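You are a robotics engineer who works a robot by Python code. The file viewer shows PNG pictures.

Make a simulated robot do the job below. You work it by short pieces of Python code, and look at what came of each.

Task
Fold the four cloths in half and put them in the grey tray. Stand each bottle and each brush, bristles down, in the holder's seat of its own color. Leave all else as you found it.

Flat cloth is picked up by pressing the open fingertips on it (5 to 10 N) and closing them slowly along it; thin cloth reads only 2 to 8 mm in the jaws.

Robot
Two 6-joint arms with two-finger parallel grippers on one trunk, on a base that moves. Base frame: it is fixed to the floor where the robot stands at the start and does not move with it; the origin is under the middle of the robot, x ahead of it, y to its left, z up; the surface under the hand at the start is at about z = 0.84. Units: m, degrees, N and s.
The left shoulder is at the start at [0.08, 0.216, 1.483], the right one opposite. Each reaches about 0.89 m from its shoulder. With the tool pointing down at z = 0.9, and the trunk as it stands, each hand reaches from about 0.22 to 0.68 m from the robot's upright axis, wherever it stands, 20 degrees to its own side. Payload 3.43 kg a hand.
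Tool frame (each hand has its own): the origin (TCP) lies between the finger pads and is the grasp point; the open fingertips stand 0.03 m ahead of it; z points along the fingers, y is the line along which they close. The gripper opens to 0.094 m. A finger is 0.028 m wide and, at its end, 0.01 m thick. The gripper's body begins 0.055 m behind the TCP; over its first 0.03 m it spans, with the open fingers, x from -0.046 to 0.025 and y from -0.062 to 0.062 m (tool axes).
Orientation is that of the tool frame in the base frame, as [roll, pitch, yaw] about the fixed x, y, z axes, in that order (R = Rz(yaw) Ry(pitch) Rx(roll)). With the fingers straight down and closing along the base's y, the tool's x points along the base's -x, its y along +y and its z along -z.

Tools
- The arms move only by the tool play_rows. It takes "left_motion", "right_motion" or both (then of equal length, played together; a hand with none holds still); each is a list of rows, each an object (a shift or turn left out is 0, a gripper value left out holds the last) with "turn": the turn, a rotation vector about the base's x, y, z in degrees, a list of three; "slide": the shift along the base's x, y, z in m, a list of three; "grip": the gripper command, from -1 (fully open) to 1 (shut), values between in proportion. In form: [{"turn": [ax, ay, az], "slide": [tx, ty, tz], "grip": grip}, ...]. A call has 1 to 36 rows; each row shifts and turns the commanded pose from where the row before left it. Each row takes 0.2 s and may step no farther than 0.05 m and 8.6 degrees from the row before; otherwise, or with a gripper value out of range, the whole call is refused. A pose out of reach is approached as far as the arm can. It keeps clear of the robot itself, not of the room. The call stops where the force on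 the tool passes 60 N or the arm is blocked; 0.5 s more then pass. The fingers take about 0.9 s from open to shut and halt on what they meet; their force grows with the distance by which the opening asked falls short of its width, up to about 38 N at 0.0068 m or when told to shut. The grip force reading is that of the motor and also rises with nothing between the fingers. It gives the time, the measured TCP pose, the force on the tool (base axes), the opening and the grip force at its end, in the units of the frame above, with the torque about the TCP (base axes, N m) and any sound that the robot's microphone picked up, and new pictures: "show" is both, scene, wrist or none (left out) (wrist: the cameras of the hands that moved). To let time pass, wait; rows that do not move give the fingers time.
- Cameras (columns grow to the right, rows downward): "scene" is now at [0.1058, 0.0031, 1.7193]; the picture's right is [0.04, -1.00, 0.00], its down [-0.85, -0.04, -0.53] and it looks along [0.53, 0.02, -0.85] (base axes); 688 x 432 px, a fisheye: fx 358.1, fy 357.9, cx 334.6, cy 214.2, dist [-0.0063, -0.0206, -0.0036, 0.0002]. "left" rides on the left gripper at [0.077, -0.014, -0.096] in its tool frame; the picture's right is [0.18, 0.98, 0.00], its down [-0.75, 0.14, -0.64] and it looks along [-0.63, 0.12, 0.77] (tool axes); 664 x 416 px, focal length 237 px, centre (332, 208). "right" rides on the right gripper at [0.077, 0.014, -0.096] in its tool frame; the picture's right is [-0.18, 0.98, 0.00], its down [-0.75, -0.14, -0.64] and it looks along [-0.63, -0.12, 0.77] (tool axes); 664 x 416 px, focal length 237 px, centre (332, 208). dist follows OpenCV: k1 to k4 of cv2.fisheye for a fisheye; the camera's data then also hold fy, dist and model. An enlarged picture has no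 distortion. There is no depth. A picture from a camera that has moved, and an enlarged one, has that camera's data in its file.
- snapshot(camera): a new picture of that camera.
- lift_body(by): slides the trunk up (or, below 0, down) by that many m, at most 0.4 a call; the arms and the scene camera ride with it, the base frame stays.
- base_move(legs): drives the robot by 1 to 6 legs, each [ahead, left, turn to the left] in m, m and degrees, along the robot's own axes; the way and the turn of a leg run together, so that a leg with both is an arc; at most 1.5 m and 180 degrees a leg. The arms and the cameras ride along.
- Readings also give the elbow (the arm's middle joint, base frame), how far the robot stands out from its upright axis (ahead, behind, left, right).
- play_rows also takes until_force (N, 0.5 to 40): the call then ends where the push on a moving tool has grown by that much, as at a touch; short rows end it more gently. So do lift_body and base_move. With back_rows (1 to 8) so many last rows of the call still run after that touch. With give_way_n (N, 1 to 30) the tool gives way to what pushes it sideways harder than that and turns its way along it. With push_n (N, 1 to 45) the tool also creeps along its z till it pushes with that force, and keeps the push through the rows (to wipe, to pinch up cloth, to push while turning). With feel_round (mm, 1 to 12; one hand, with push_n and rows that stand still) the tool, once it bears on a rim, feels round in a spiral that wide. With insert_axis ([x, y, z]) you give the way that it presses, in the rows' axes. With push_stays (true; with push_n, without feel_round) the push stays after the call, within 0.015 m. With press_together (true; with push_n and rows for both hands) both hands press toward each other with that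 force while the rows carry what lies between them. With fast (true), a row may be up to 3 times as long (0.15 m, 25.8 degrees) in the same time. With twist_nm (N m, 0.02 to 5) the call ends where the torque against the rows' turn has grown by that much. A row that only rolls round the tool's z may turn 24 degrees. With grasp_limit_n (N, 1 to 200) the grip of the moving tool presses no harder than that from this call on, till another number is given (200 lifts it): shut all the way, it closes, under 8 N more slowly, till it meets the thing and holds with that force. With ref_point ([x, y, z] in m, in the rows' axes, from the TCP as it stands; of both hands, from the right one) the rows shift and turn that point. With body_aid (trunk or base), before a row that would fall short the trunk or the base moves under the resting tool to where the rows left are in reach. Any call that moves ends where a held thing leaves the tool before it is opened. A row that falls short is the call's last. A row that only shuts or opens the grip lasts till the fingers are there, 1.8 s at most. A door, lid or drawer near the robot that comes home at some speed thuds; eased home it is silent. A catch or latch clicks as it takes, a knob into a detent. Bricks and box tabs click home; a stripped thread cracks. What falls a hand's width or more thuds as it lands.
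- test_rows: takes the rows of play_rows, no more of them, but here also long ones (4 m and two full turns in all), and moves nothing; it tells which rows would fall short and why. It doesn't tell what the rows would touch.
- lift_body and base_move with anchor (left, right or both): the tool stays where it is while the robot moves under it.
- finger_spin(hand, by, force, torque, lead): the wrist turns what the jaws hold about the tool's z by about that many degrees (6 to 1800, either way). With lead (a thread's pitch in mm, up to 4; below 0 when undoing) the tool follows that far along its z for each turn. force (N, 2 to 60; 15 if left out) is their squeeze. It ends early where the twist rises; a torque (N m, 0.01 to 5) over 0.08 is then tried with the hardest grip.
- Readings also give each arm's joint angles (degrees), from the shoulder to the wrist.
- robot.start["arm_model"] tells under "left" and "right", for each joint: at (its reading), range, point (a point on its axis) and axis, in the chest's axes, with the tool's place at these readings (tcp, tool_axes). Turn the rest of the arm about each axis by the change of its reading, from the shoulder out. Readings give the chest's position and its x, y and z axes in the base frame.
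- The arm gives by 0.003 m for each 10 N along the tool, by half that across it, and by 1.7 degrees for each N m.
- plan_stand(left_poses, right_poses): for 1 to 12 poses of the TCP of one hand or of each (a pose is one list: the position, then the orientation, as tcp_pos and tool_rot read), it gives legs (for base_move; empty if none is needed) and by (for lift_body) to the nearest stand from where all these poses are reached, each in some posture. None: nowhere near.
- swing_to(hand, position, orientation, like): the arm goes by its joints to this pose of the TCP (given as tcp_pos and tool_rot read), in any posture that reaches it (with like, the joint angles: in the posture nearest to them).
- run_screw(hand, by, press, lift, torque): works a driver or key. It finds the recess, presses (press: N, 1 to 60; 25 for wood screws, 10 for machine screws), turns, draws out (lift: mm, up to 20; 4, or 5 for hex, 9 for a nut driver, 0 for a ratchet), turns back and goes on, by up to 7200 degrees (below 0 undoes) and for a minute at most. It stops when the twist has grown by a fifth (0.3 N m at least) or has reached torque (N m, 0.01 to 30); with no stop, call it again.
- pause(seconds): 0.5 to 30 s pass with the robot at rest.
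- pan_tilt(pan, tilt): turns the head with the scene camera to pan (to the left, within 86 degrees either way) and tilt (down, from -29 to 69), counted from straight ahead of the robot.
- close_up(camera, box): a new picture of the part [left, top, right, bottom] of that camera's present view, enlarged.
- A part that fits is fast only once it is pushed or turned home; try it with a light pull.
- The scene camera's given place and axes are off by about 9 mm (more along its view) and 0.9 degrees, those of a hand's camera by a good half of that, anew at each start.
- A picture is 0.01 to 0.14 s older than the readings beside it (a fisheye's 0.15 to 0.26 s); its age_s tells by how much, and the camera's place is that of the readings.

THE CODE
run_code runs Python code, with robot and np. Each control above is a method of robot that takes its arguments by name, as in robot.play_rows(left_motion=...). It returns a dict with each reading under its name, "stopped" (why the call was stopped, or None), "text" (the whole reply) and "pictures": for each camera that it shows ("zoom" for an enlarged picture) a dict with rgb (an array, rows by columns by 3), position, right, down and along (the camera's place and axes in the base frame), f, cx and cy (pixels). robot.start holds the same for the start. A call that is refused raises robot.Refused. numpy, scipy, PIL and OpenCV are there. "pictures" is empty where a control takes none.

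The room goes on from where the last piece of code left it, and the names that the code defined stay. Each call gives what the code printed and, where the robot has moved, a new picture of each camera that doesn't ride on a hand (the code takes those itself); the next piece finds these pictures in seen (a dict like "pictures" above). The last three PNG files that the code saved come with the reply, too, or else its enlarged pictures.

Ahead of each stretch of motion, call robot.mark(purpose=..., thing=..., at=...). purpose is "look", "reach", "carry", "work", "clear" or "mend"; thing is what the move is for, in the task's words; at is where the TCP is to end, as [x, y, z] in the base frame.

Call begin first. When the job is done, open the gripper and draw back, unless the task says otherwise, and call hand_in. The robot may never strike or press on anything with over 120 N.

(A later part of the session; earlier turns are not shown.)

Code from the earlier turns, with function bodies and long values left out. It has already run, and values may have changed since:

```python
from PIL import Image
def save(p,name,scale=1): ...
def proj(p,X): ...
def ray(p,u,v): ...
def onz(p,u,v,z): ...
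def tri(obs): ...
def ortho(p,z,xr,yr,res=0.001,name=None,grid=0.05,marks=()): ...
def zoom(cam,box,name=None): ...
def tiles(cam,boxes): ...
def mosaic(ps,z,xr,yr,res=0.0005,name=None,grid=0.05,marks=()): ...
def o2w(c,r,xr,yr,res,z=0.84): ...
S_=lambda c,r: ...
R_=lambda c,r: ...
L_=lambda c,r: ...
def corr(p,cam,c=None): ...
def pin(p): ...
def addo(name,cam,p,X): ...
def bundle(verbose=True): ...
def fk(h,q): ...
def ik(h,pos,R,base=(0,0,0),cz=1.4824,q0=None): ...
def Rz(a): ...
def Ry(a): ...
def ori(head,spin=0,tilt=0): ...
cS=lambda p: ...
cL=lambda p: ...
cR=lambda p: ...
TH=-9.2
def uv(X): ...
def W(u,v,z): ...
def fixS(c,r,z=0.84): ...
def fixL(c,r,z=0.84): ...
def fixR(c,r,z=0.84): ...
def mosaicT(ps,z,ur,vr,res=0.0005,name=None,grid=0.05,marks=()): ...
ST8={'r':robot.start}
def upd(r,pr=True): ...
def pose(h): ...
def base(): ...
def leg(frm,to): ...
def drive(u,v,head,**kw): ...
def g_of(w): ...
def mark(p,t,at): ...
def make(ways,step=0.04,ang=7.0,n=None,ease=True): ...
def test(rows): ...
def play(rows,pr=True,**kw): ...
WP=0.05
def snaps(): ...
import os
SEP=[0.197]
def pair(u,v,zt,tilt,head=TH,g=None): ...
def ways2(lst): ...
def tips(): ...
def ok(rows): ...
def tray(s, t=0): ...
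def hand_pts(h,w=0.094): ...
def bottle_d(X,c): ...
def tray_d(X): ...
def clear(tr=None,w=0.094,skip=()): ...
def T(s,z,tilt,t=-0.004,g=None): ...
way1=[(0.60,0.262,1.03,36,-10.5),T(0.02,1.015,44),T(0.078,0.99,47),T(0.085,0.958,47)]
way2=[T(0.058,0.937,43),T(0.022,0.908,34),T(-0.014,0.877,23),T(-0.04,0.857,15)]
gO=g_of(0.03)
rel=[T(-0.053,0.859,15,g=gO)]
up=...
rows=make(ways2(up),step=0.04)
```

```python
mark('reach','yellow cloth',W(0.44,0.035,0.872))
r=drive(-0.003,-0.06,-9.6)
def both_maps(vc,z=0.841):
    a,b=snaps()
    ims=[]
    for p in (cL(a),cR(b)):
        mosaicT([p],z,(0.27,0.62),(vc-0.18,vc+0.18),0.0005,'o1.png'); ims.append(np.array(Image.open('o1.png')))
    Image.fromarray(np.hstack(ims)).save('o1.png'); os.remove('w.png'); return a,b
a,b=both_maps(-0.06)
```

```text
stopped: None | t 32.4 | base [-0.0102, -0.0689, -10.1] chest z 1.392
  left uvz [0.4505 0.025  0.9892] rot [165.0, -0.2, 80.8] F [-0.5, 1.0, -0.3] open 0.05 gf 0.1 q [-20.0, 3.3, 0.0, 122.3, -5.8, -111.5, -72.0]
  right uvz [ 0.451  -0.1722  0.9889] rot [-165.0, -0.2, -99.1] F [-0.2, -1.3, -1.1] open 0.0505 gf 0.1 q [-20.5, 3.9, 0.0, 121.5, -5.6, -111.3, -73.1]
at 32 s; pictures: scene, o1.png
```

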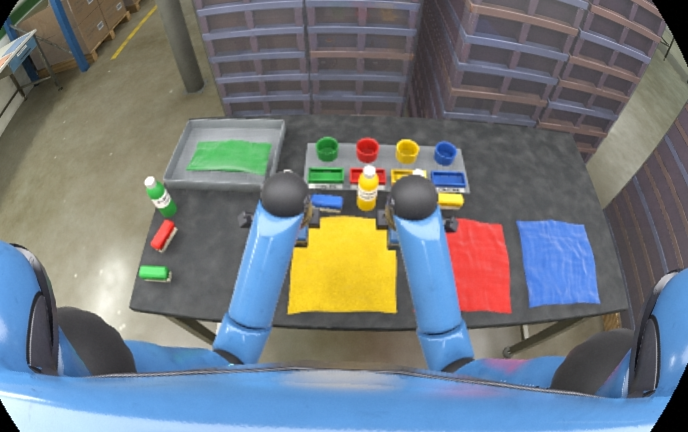

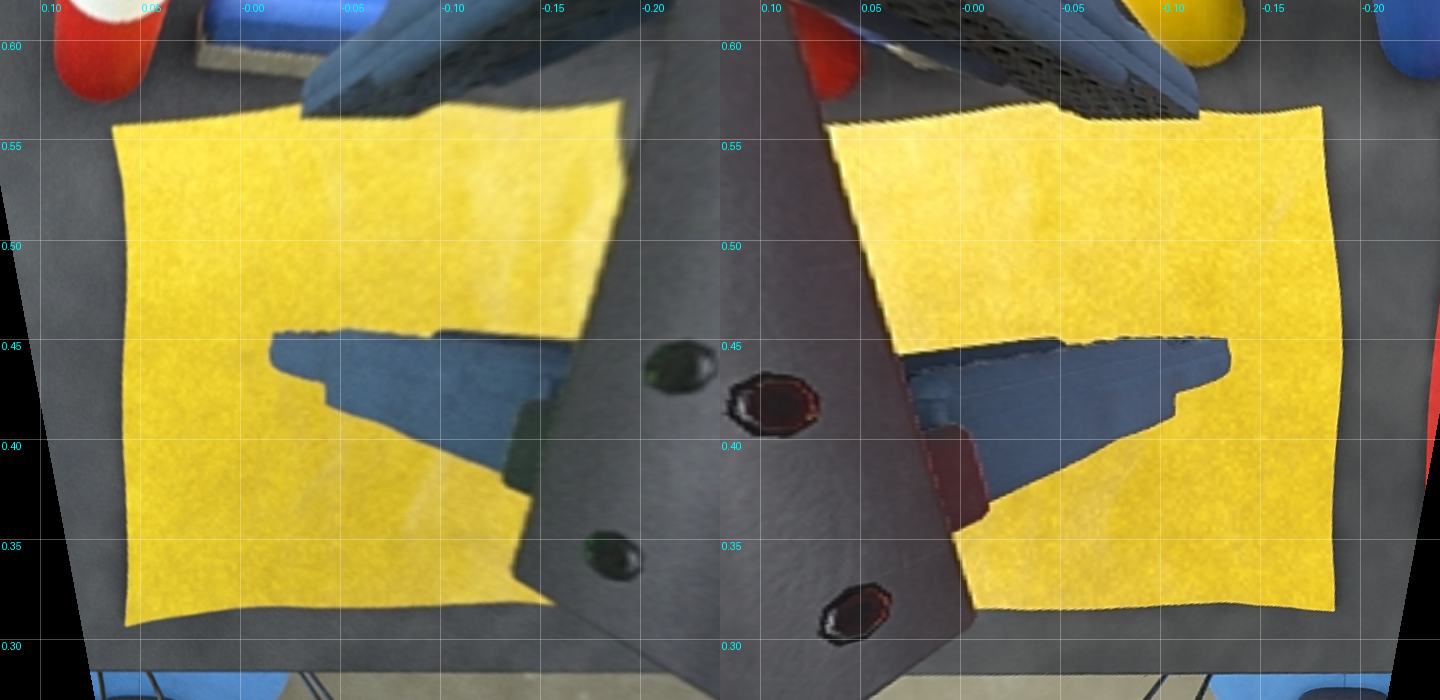

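```python
def pinch(name,pl,pr,zt=0.8445):
    pl=np.array(pl);pr=np.array(pr); c=(pl+pr)/2; d=pl-pr; SEP[0]=float(np.linalg.norm(d)); hd=TH+np.degrees(np.arctan2(-d[0],d[1]))
    rows=make(ways2([(c[0]+0.002,c[1],0.885,1.5,hd,g_of(WP)),(c[0],c[1],zt,0,hd,g_of(WP))]),step=0.032,ang=6); clear(w=WP)
    assert ok(rows)
    mark('reach',name,W(*pl,0.872)); r=play(rows,pr=False); assert not r['stopped'],r['text']
    mark('work',name,W(*pl,0.872))
    seq=[{'grip':g_of(WP)}]*3
    r=play({'left_motion':seq,'right_motion':seq},push_n=7,pr=False); print(r['left_force'],r['right_force'],tips())
    assert not r['stopped'] and min(r['left_force'][2],r['right_force'][2])>4,r['text']
    seq=[{'grip':float(g)} for g in np.linspace(g_of(WP),1,9)[1:]]
    r=play({'left_motion':seq,'right_motion':seq},push_n=7)
    return c,hd
c,hd=pinch('yellow cloth',(0.435,0.031),(0.4405,-0.164))
a,b=snaps()
```

```text
left {'table': (0.005, 6)}
right {'table': (0.005, 6)}
[1.5, 1.6, 9.0] [-0.8, -0.5, 7.3] [[ 0.4343  0.0322  0.8416]
 [ 0.4402 -0.1634  0.8419]]
stopped: stopped in row 2 (right hand): the held thing left the tool; the commanded pose is now the measured one | t 36.4 | base [-0.0102, -0.0688, -10.1] chest z 1.3918
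  left uvz [0.4349 0.032  0.8719] rot [179.8, 0.0, 82.3] F [-3.0, 0.9, 1.9] open 0.035 gf 0.0 q [-17.1, 2.7, 0.0, 102.1, -0.1, -104.6, -70.6]
  right uvz [ 0.4407 -0.1632  0.8722] rot [180.0, 0.0, -97.7] F [-1.5, -0.1, 0.6] open 0.0362 gf 0.7 q [-19.3, 4.9, 0.0, 99.5, 0.0, -104.4, -72.9]
  > ["left joints allow a turn about the tool's z of: [100.0, -240.0]", "right joints allow a turn about the tool's z of: [240.0, -100.0]", 'stopped in row 2 (right hand): the held thing left the tool; the commanded pose is now the measured one']
at 36 s; pictures: scene, w.png
```

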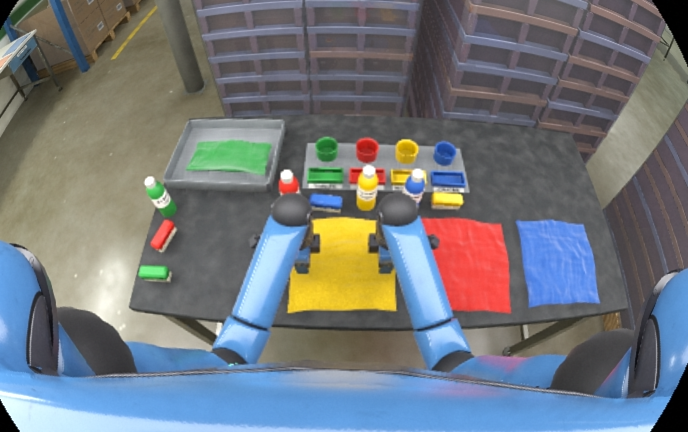

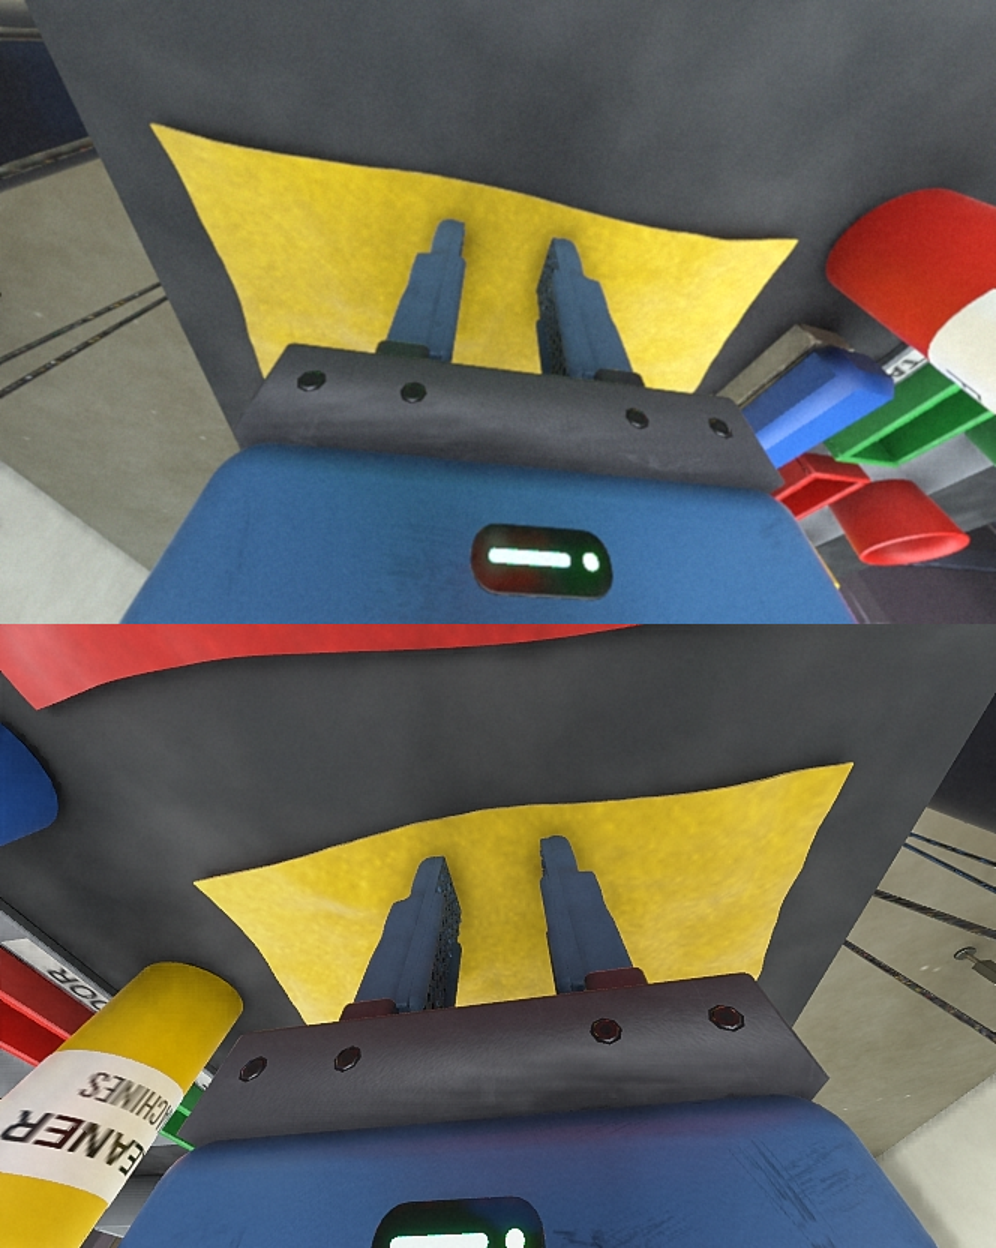

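```python
g1=g_of(0.035)
seq=[{'grip':g1}]*3
r=play({'left_motion':seq,'right_motion':seq},push_n=7)
if not r['stopped']:
    seq=[{'grip':float(g)} for g in np.linspace(g1,1,7)[1:]]
    r=play({'left_motion':seq,'right_motion':seq},push_n=7)
a,b=both_maps(-0.06)
a,b=snaps()
```

```text
stopped: None | t 37.5 | base [-0.0102, -0.0688, -10.1] chest z 1.3921
  left uvz [0.4347 0.032  0.8716] rot [179.6, 0.0, 82.3] F [-1.1, 0.9, 6.7] open 0.035 gf 0.1 q [-17.1, 2.7, 0.0, 101.9, -0.1, -104.3, -70.6]
  right uvz [ 0.4404 -0.1632  0.8718] rot [180.0, -0.2, -97.8] F [-2.0, 0.5, 8.1] open 0.0348 gf 2.9 q [-19.4, 5.0, 0.0, 99.1, -0.1, -104.3, -72.9]
  > ["left joints allow a turn about the tool's z of: [100.0, -240.0]", "right joints allow a turn about the tool's z of: [240.0, -100.0]"]
stopped: stopped in row 1 (right hand): the held thing left the tool; the commanded pose is now the measured one | t 38.6 | base [-0.0102, -0.0688, -10.1] chest z 1.3918
  left uvz [0.4348 0.032  0.8719] rot [179.7, -0.1, 82.3] F [-2.4, 1.8, 2.5] open 0.027 gf 0.0 q [-17.2, 2.6, 0.0, 102.2, -0.2, -104.5, -70.6]
  right uvz [ 0.4406 -0.163   0.8721] rot [180.0, -0.3, -97.8] F [0.7, 1.1, 1.0] open 0.0267 gf 0.1 q [-19.5, 5.0, 0.0, 99.4, -0.3, -104.5, -72.8]
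  > ["left joints allow a turn about the tool's z of: [100.0, -240.0]", "right joints allow a turn about the tool's z of: [240.0, -100.0]", 'stopped in row 1 (right hand): the held thing left the tool; the commanded pose is now the measured one']
at 39 s; pictures: scene, o1.png, w.png
```

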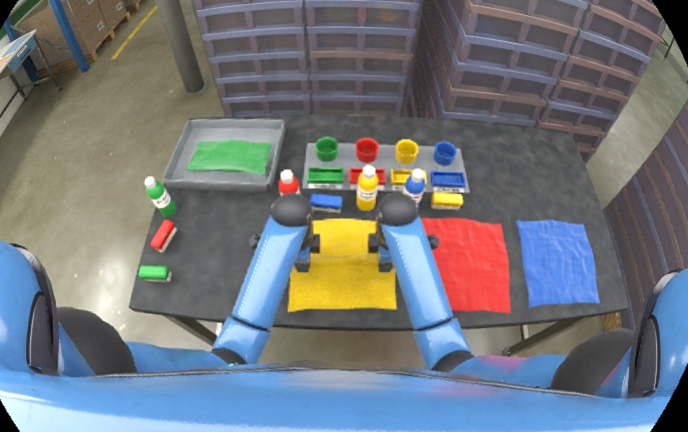

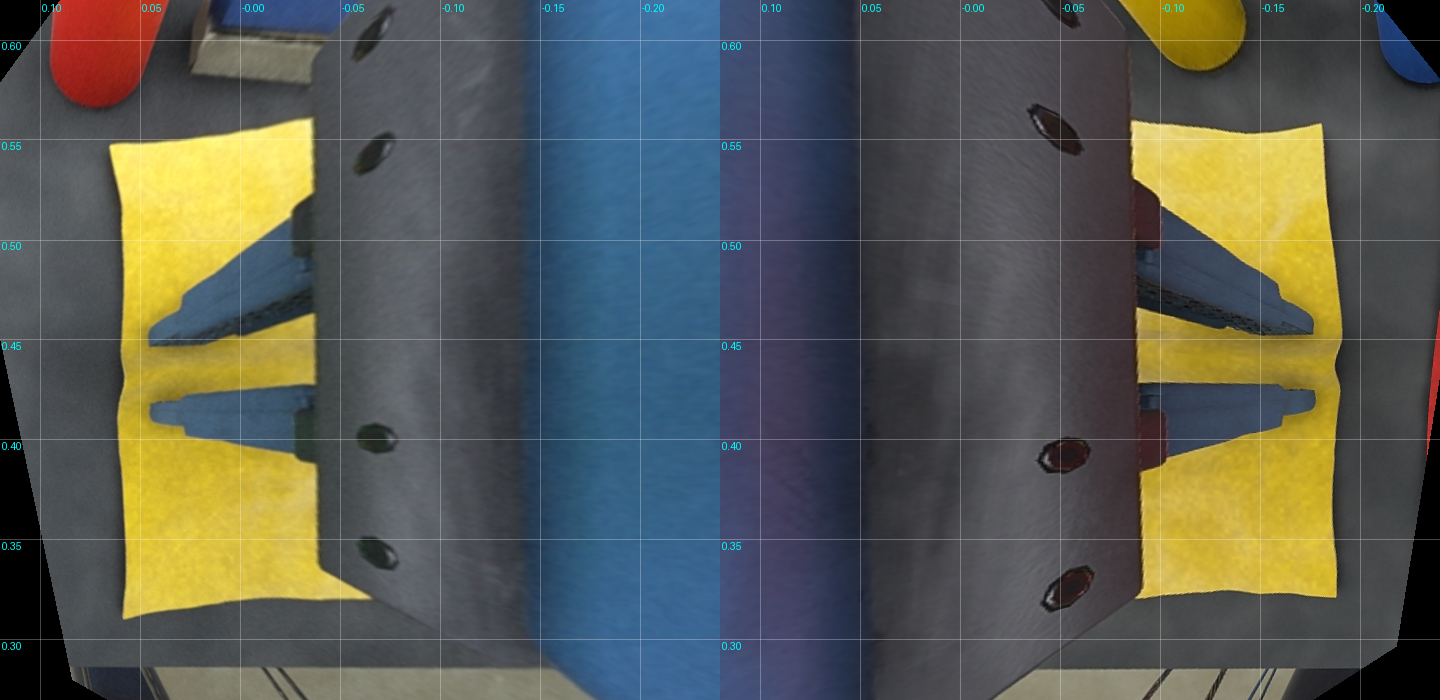

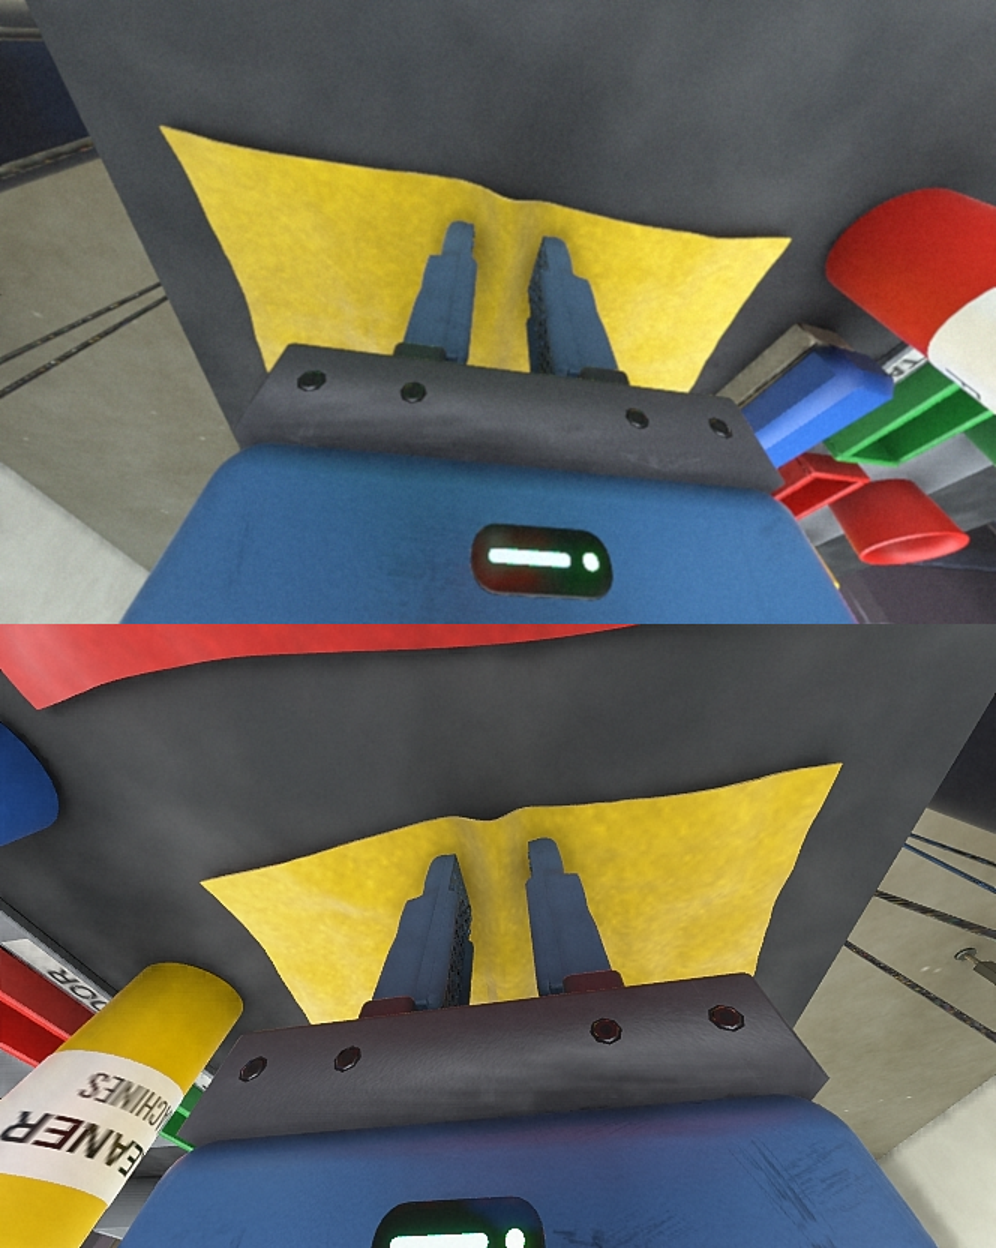

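```python
g1=g_of(0.0268)
seq=[{'slide':[0,0,0]}]*3+[{'grip':float(g),'slide':[0,0,-0.00005]} for g in np.linspace(g1,1,4)[1:]]+[{'grip':1.0}]
r=play({'left_motion':seq,'right_motion':seq},push_n=7)
a,b=both_maps(-0.06)
a,b=snaps()
```

```text
stopped: None | t 40.7 | base [-0.0102, -0.0688, -10.1] chest z 1.392
  left uvz [0.4342 0.0316 0.8715] rot [179.6, -0.3, 82.4] F [-2.0, 1.7, 6.5] open 0.0025 gf 35.8 q [-17.3, 2.7, 0.0, 101.9, -0.4, -104.3, -70.4]
  right uvz [ 0.4404 -0.1627  0.8718] rot [179.9, -0.5, -97.8] F [-0.5, 1.8, 7.1] open 0.0025 gf 38.1 q [-19.6, 5.2, 0.0, 98.9, -0.5, -104.5, -72.7]
  > ["left joints allow a turn about the tool's z of: [100.0, -240.0]", "right joints allow a turn about the tool's z of: [240.0, -100.0]"]
at 41 s; pictures: scene, o1.png, w.png
```

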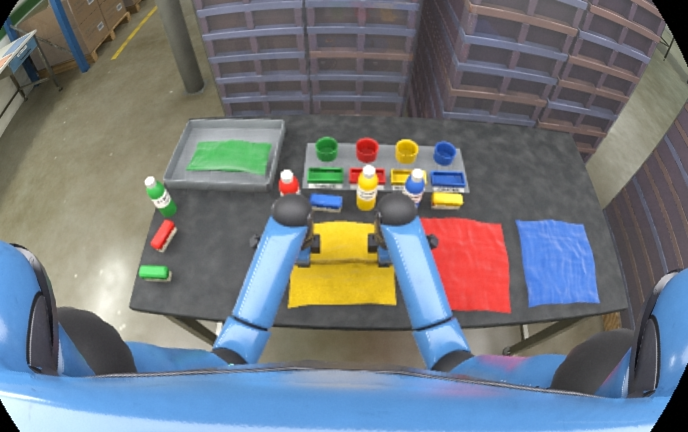

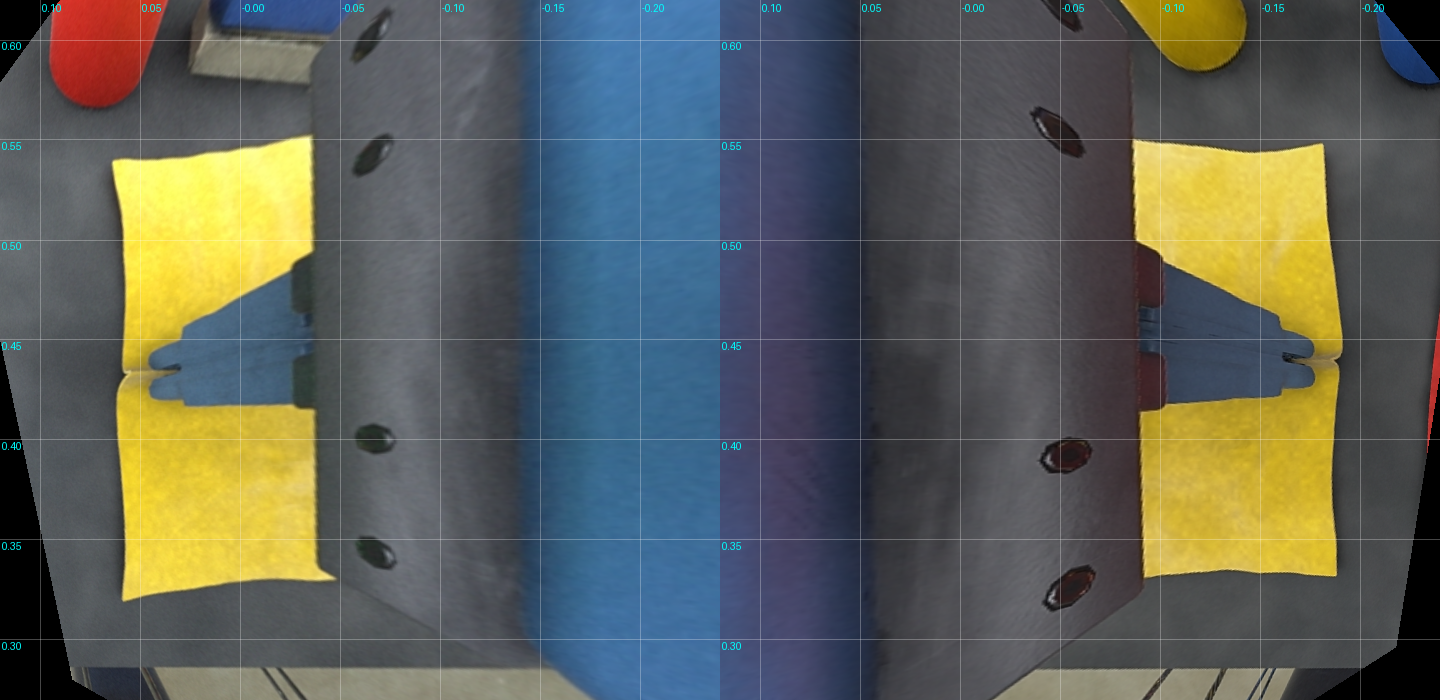

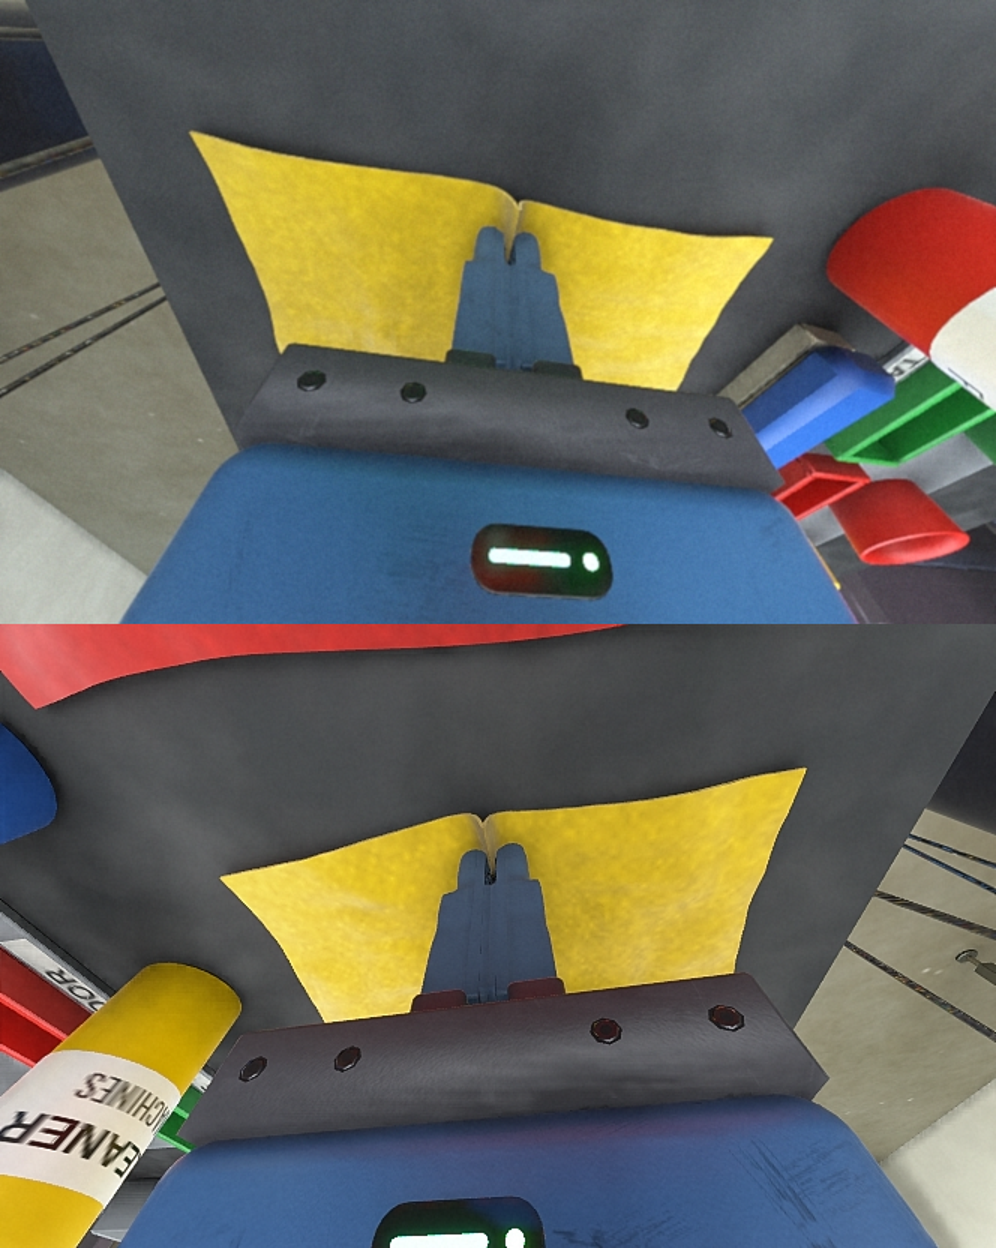

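```python
def lift_cloth(name,hd):
    t=tips(); c=t.mean(0); SEP[0]=float(np.linalg.norm(t[0,:2]-t[1,:2]))
    b=uv(np.r_[base()[:2],0])
    lst=[(c[0],c[1],0.875,2,hd),(c[0]+0.005,c[1],0.95,15,hd),(0.485,c[1]+np.clip(b[1]-0.006-c[1],-0.03,0.03),1.025,30,base()[2])]
    rows=make(ways2(lst),step=0.03,ang=6); assert ok(rows)
    mark('work',name,pair(*lst[-1])[0][0]); r=play(rows); return r
r=lift_cloth('yellow cloth',hd)
a,b=snaps()
if not r['stopped'] and min(r['left_opening'],r['right_opening'])>0.001:
    mark('carry','yellow cloth',pair(*T(-0.035,0.865,15))[0][0])
    r=drive(0.0,0.27,-10.5)
```

```text
stopped: None | t 43.0 | base [-0.0102, -0.0688, -10.1] chest z 1.392
  left uvz [0.4728 0.0223 1.0491] rot [150.3, 0.1, 79.7] F [0.6, 1.6, -0.1] open 0.0025 gf 35.3 q [-21.9, 3.6, 0.0, 130.5, -10.8, -105.8, -74.0]
  right uvz [ 0.4686 -0.1733  1.0479] rot [-149.8, 0.5, -99.9] F [0.5, -2.6, -3.0] open 0.0025 gf 37.6 q [-22.0, 3.0, 0.0, 130.9, -10.8, -105.1, -73.5]
  > ["left joints allow a turn about the tool's z of: [90.0, -240.0]", "right joints allow a turn about the tool's z of: [240.0, -90.0]"]
stopped: None | t 47.4 | base [0.0394, 0.2666, -10.3] chest z 1.392
  left uvz [0.4716 0.3576 1.0482] rot [150.3, 0.2, 79.4] F [0.1, 1.1, -0.8] open 0.0025 gf 34.9 q [-21.9, 3.5, 0.0, 130.4, -10.8, -105.8, -74.0]
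  right uvz [0.467  0.162  1.0479] rot [-150.0, 0.1, -100.1] F [0.4, -2.5, -0.9] open 0.0025 gf 37.7 q [-22.1, 3.2, 0.0, 130.7, -11.1, -105.3, -73.7]
at 48 s; pictures: scene, w.png
```

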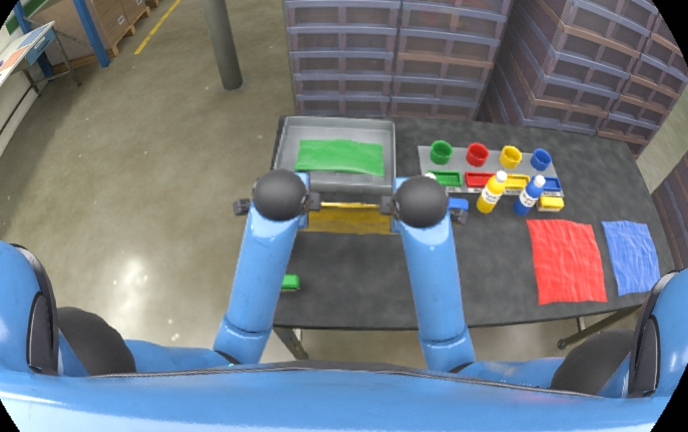

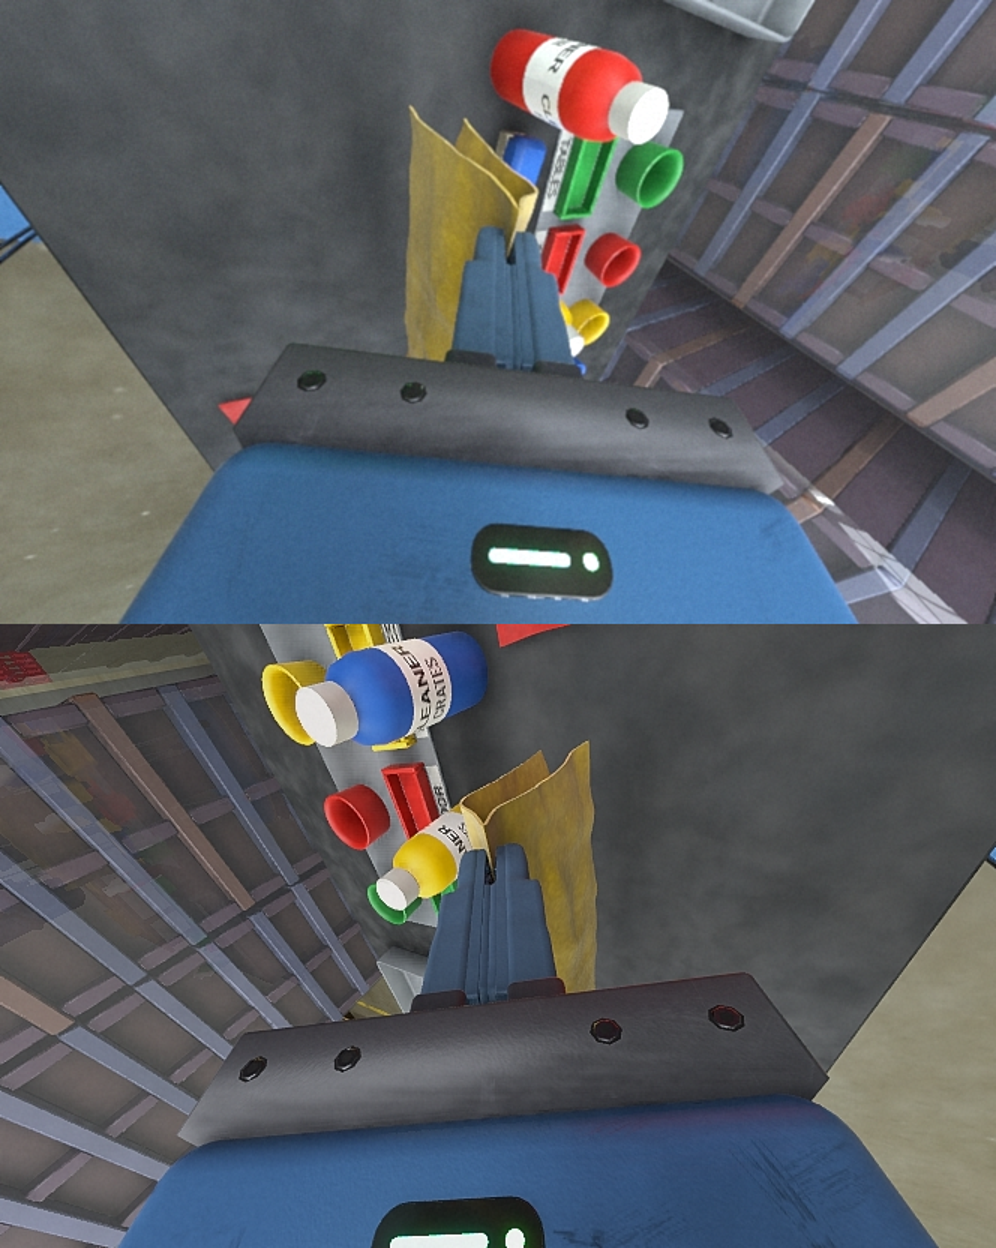

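```python
def lay(name,L,zs,s_end=-0.04,s0=0.092,t=-0.004):
    # L hanging length, zs height of the pile where the fingers end
    z0=0.845+L+0.013; ze=zs+0.013
    w1=[(0.60,0.262,1.035,36,-10.5),T(0.02,1.025,44,t),T(s0-0.008,z0+0.03,48,t),T(s0,z0,48,t)]
    ds=s0-s_end; dz=z0-ze
    w2=[T(s0-ds*a,z0-dz*b,ti,t) for a,b,ti in [(0.23,0.21,43),(0.51,0.5,34),(0.79,0.8,23),(1,1,15)]]
    r1=make(ways2(w1),step=0.035,ang=6); clear(w=0.003); assert ok(r1)
    r=play(r1,pr=False); assert not r['stopped'],r['text']
    ST8['hover']=snaps(); os.rename('w.png','h.png')
    r2=make(ways2(w2),step=0.018,ang=4); clear(w=0.003); assert ok(r2)
    r=play(r2); print(tips())
    snaps(); zoom('scene',[270,90,410,220],'z1.png')
    return s_end,ze
se,ze=lay('yellow cloth',0.11,0.851)
```

```text
left {}
right {}
left {'green': (0.04, 12), 'tray': (0.042, 12), 'table': (0.021, 12)}
right {'red': (0.046, 12), 'tray': (0.042, 12), 'table': (0.021, 12)}
stopped: None | t 55.6 | base [0.0394, 0.2664, -10.3] chest z 1.392
  left uvz [0.7217 0.3888 0.8927] rot [164.8, 0.2, 78.7] F [1.0, 1.8, -0.6] open 0.0025 gf 35.6 q [-7.7, 44.7, 0.0, 39.3, -1.7, -68.9, -82.9]
  right uvz [0.7144 0.1945 0.8932] rot [-165.3, 0.0, -101.4] F [-0.5, -1.3, -0.1] open 0.0025 gf 38.2 q [-15.0, 50.0, 0.0, 29.3, -4.4, -65.1, -72.5]
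  > ["left joints allow a turn about the tool's z of: [90.0, -250.0]", "right joints allow a turn about the tool's z of: [240.0, -100.0]"]
[[0.7296 0.3884 0.8637]
 [0.722  0.1942 0.8642]]
at 56 s; pictures: scene, h.png, w.png, z1.png
```

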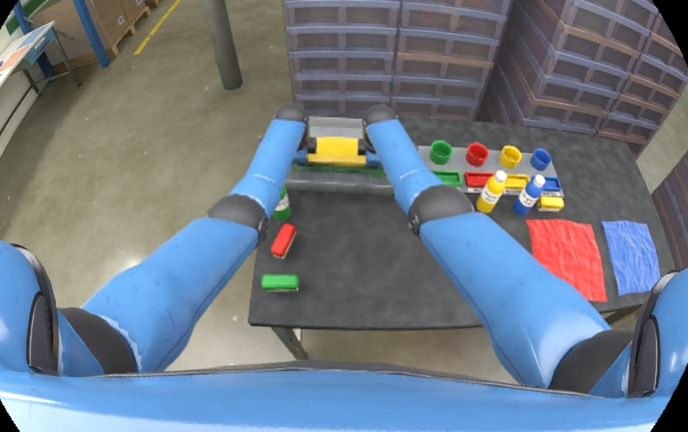

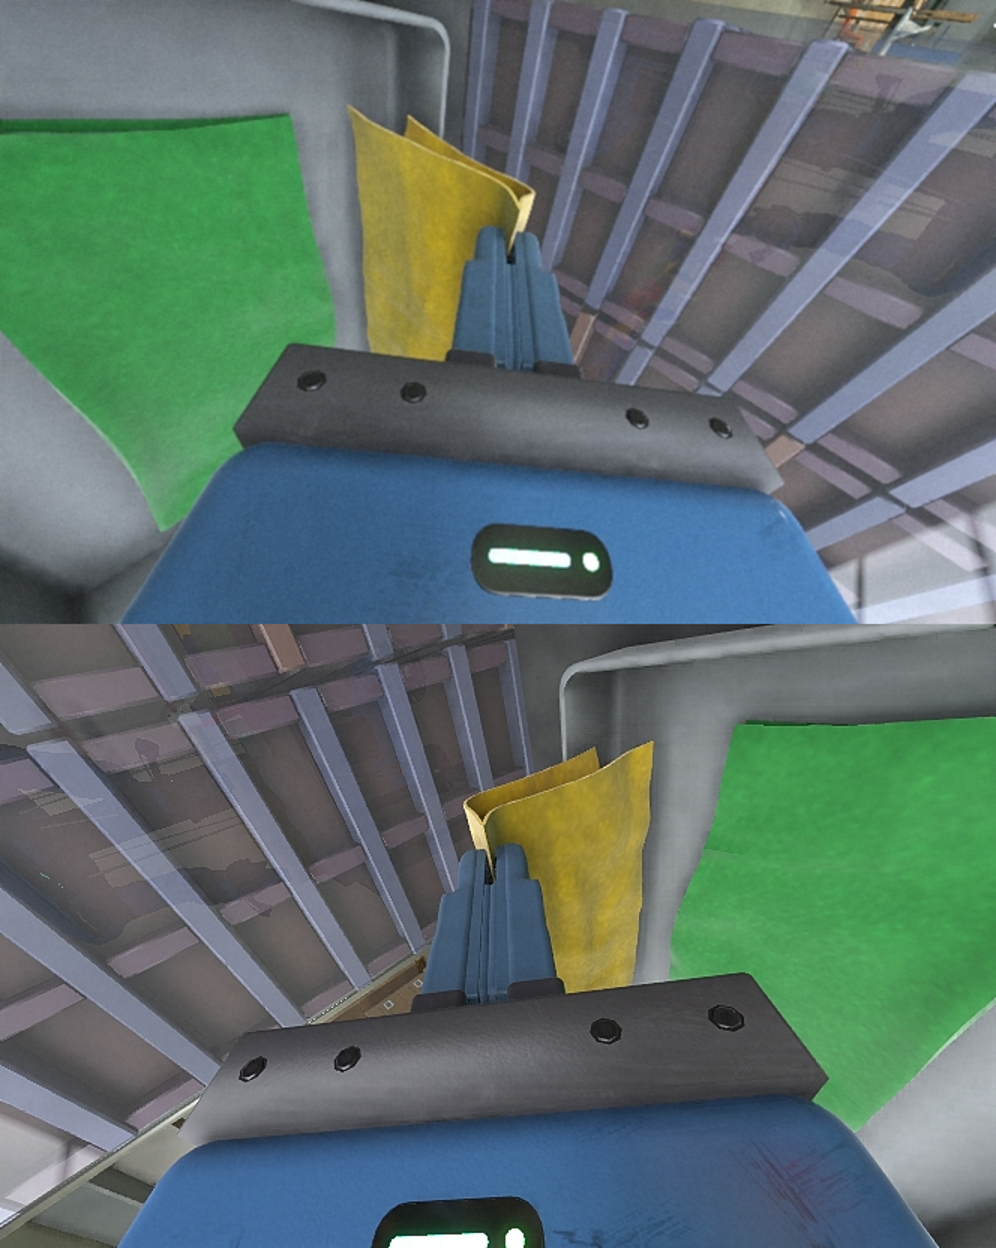

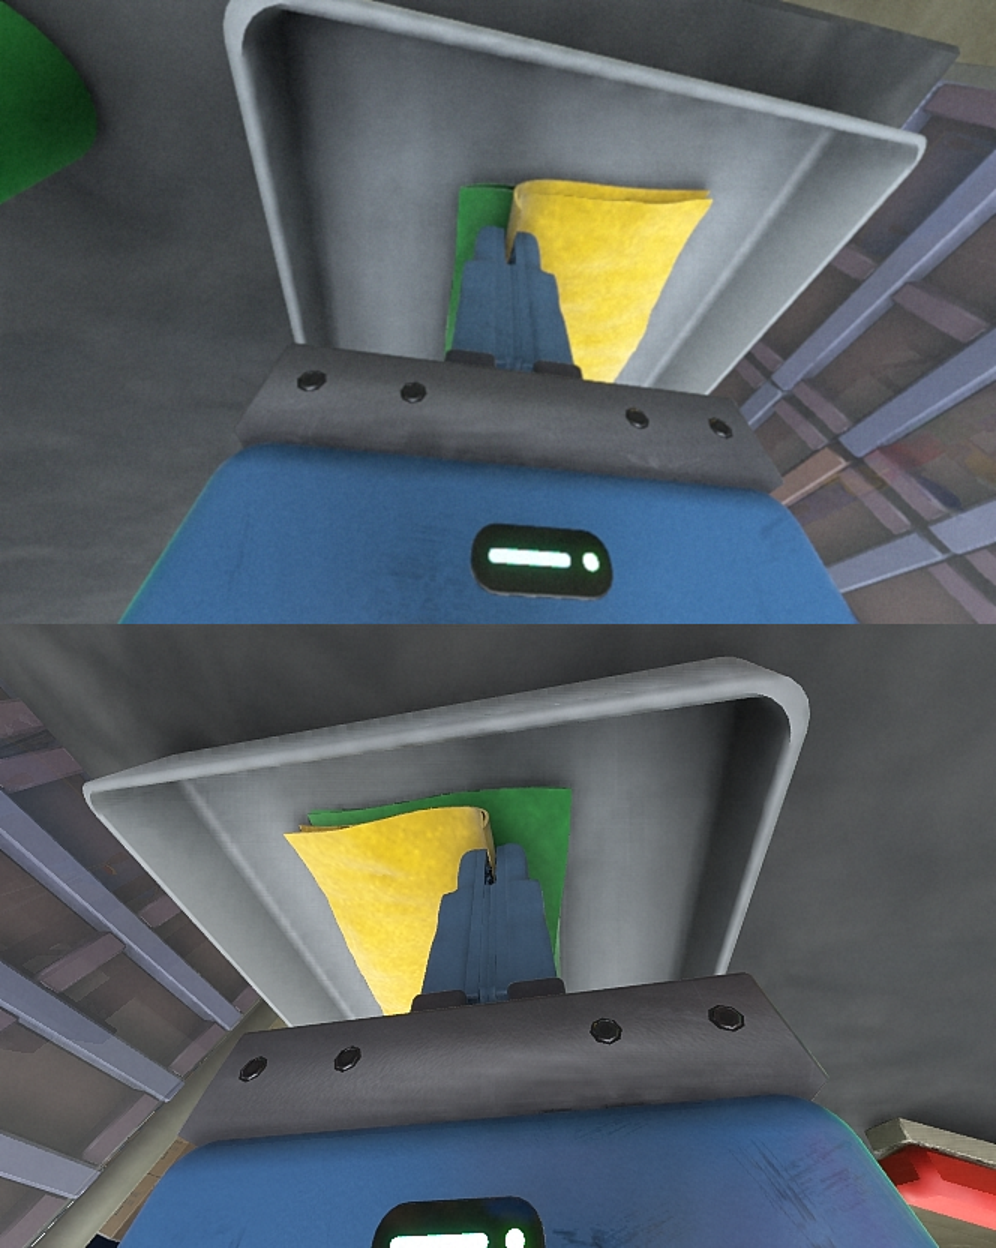

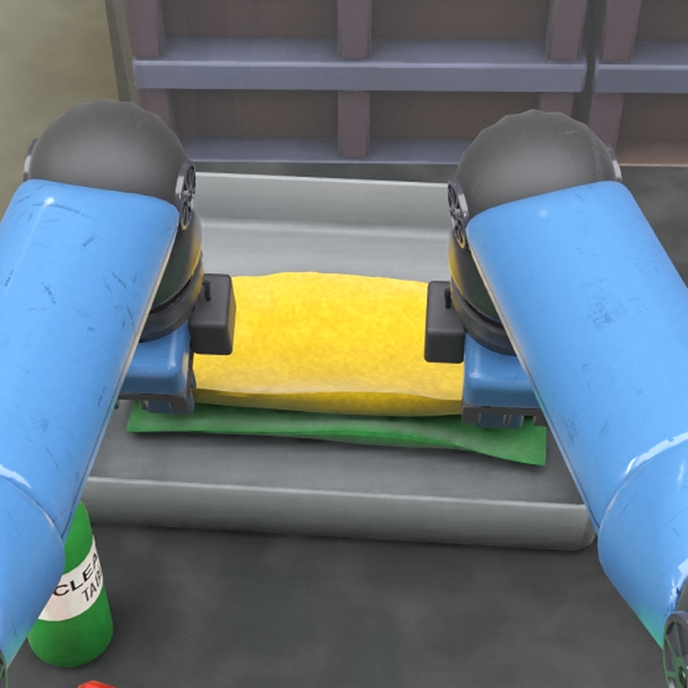

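```python
def release(name,se,ze,last=False):
    gO=g_of(0.03)
    mark('clear',name,pair(0.455,0.268,0.96,15)[0][0])
    rows=make(ways2([T(se-0.014,ze+0.001,15,g=gO)]),n=3,ease=False)
    for k in rows: rows[k].append({'grip':gO})
    r=play(rows,pr=False); assert not r['stopped'],r['text']
    up=[T(se-0.024,ze+0.03,16,g=gO),T(-0.07,0.975,24,g=g_of(WP)),(0.60,0.272,1.015,28,-10.5,g_of(WP)),(0.50,0.268,1.0,24,-10,g_of(WP)),(0.455,0.268,0.96,15,TH,g_of(WP))]
    if last: up=up[:2]
    rows=make(ways2(up),step=0.04); clear(w=0.03); assert ok(rows)
    r=play(rows)
    z=zoom('scene',[270,90,410,220],'z1.png')
    mosaicT([cS(z)],0.85,(0.6,0.95),(0.1,0.5),0.0005,'o1.png')
release('yellow cloth',se,ze)
```

```text
left {'green': (0.024, 1), 'tray': (0.021, 1), 'table': (0.018, 0)}
right {'red': (0.036, 1), 'tray': (0.022, 1), 'table': (0.019, 0)}
stopped: None | t 59.7 | base [0.0394, 0.2664, -10.3] chest z 1.392
  left uvz [0.447  0.3664 0.9892] rot [165.1, -0.2, 80.9] F [0.3, 1.5, -0.7] open 0.0503 gf 0.1 q [-19.3, 2.8, 0.0, 122.9, -5.8, -111.8, -72.3]
  right uvz [0.4466 0.1705 0.9893] rot [-164.7, 0.1, -99.6] F [0.1, -4.1, -0.9] open 0.0503 gf 0.0 q [-21.6, 3.8, 0.0, 121.7, -5.7, -111.0, -71.8]
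  > ["left joints allow a turn about the tool's z of: [100.0, -240.0]", "right joints allow a turn about the tool's z of: [240.0, -100.0]"]
at 60 s; pictures: scene, z1.png, o1.png
```

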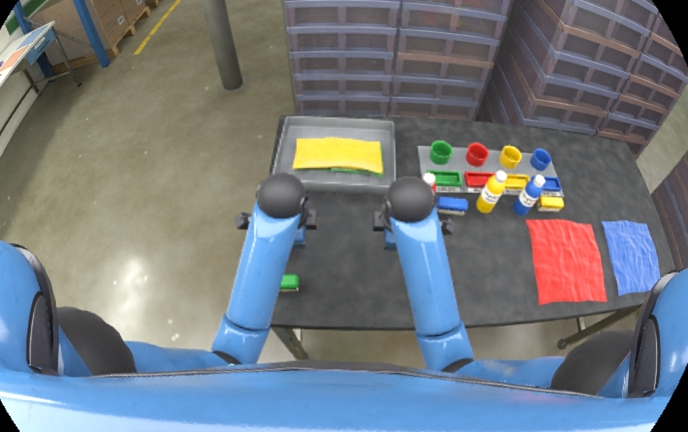

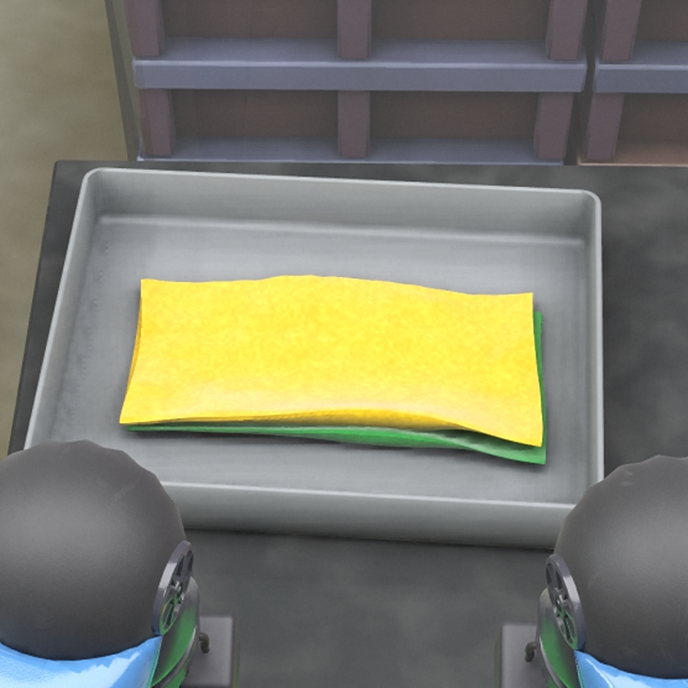

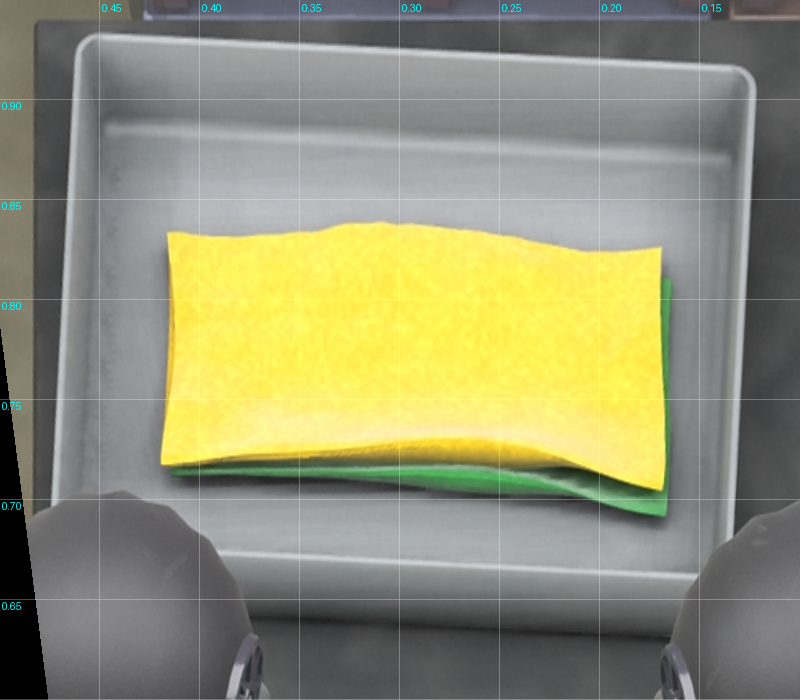

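```python
mark('reach','red cloth',W(0.44,-0.266,0.872))
r=drive(-0.003,-0.352,-10.0)
a,b=both_maps(-0.365)
SR=tiles('scene',[[x,y,x+130,y+130] for x in (150,260,370,480) for y in (115,215)])
ZR=zoom('scene',[440,100,688,380],'z2.png')
```

```text
stopped: None | t 63.7 | base [-0.0514, -0.3423, -9.8] chest z 1.392
  left uvz [ 0.4479 -0.2425  0.9894] rot [165.1, -0.2, 81.5] F [-0.9, 2.5, -0.8] open 0.0503 gf 0.0 q [-19.4, 2.8, 0.0, 123.0, -5.8, -111.8, -72.2]
  right uvz [ 0.4498 -0.4379  0.9894] rot [-164.7, 0.0, -99.0] F [0.4, -2.1, -1.3] open 0.0503 gf 0.0 q [-21.6, 3.8, 0.0, 121.7, -5.7, -111.0, -71.8]
at 64 s; pictures: scene, o1.png, z2.png
```

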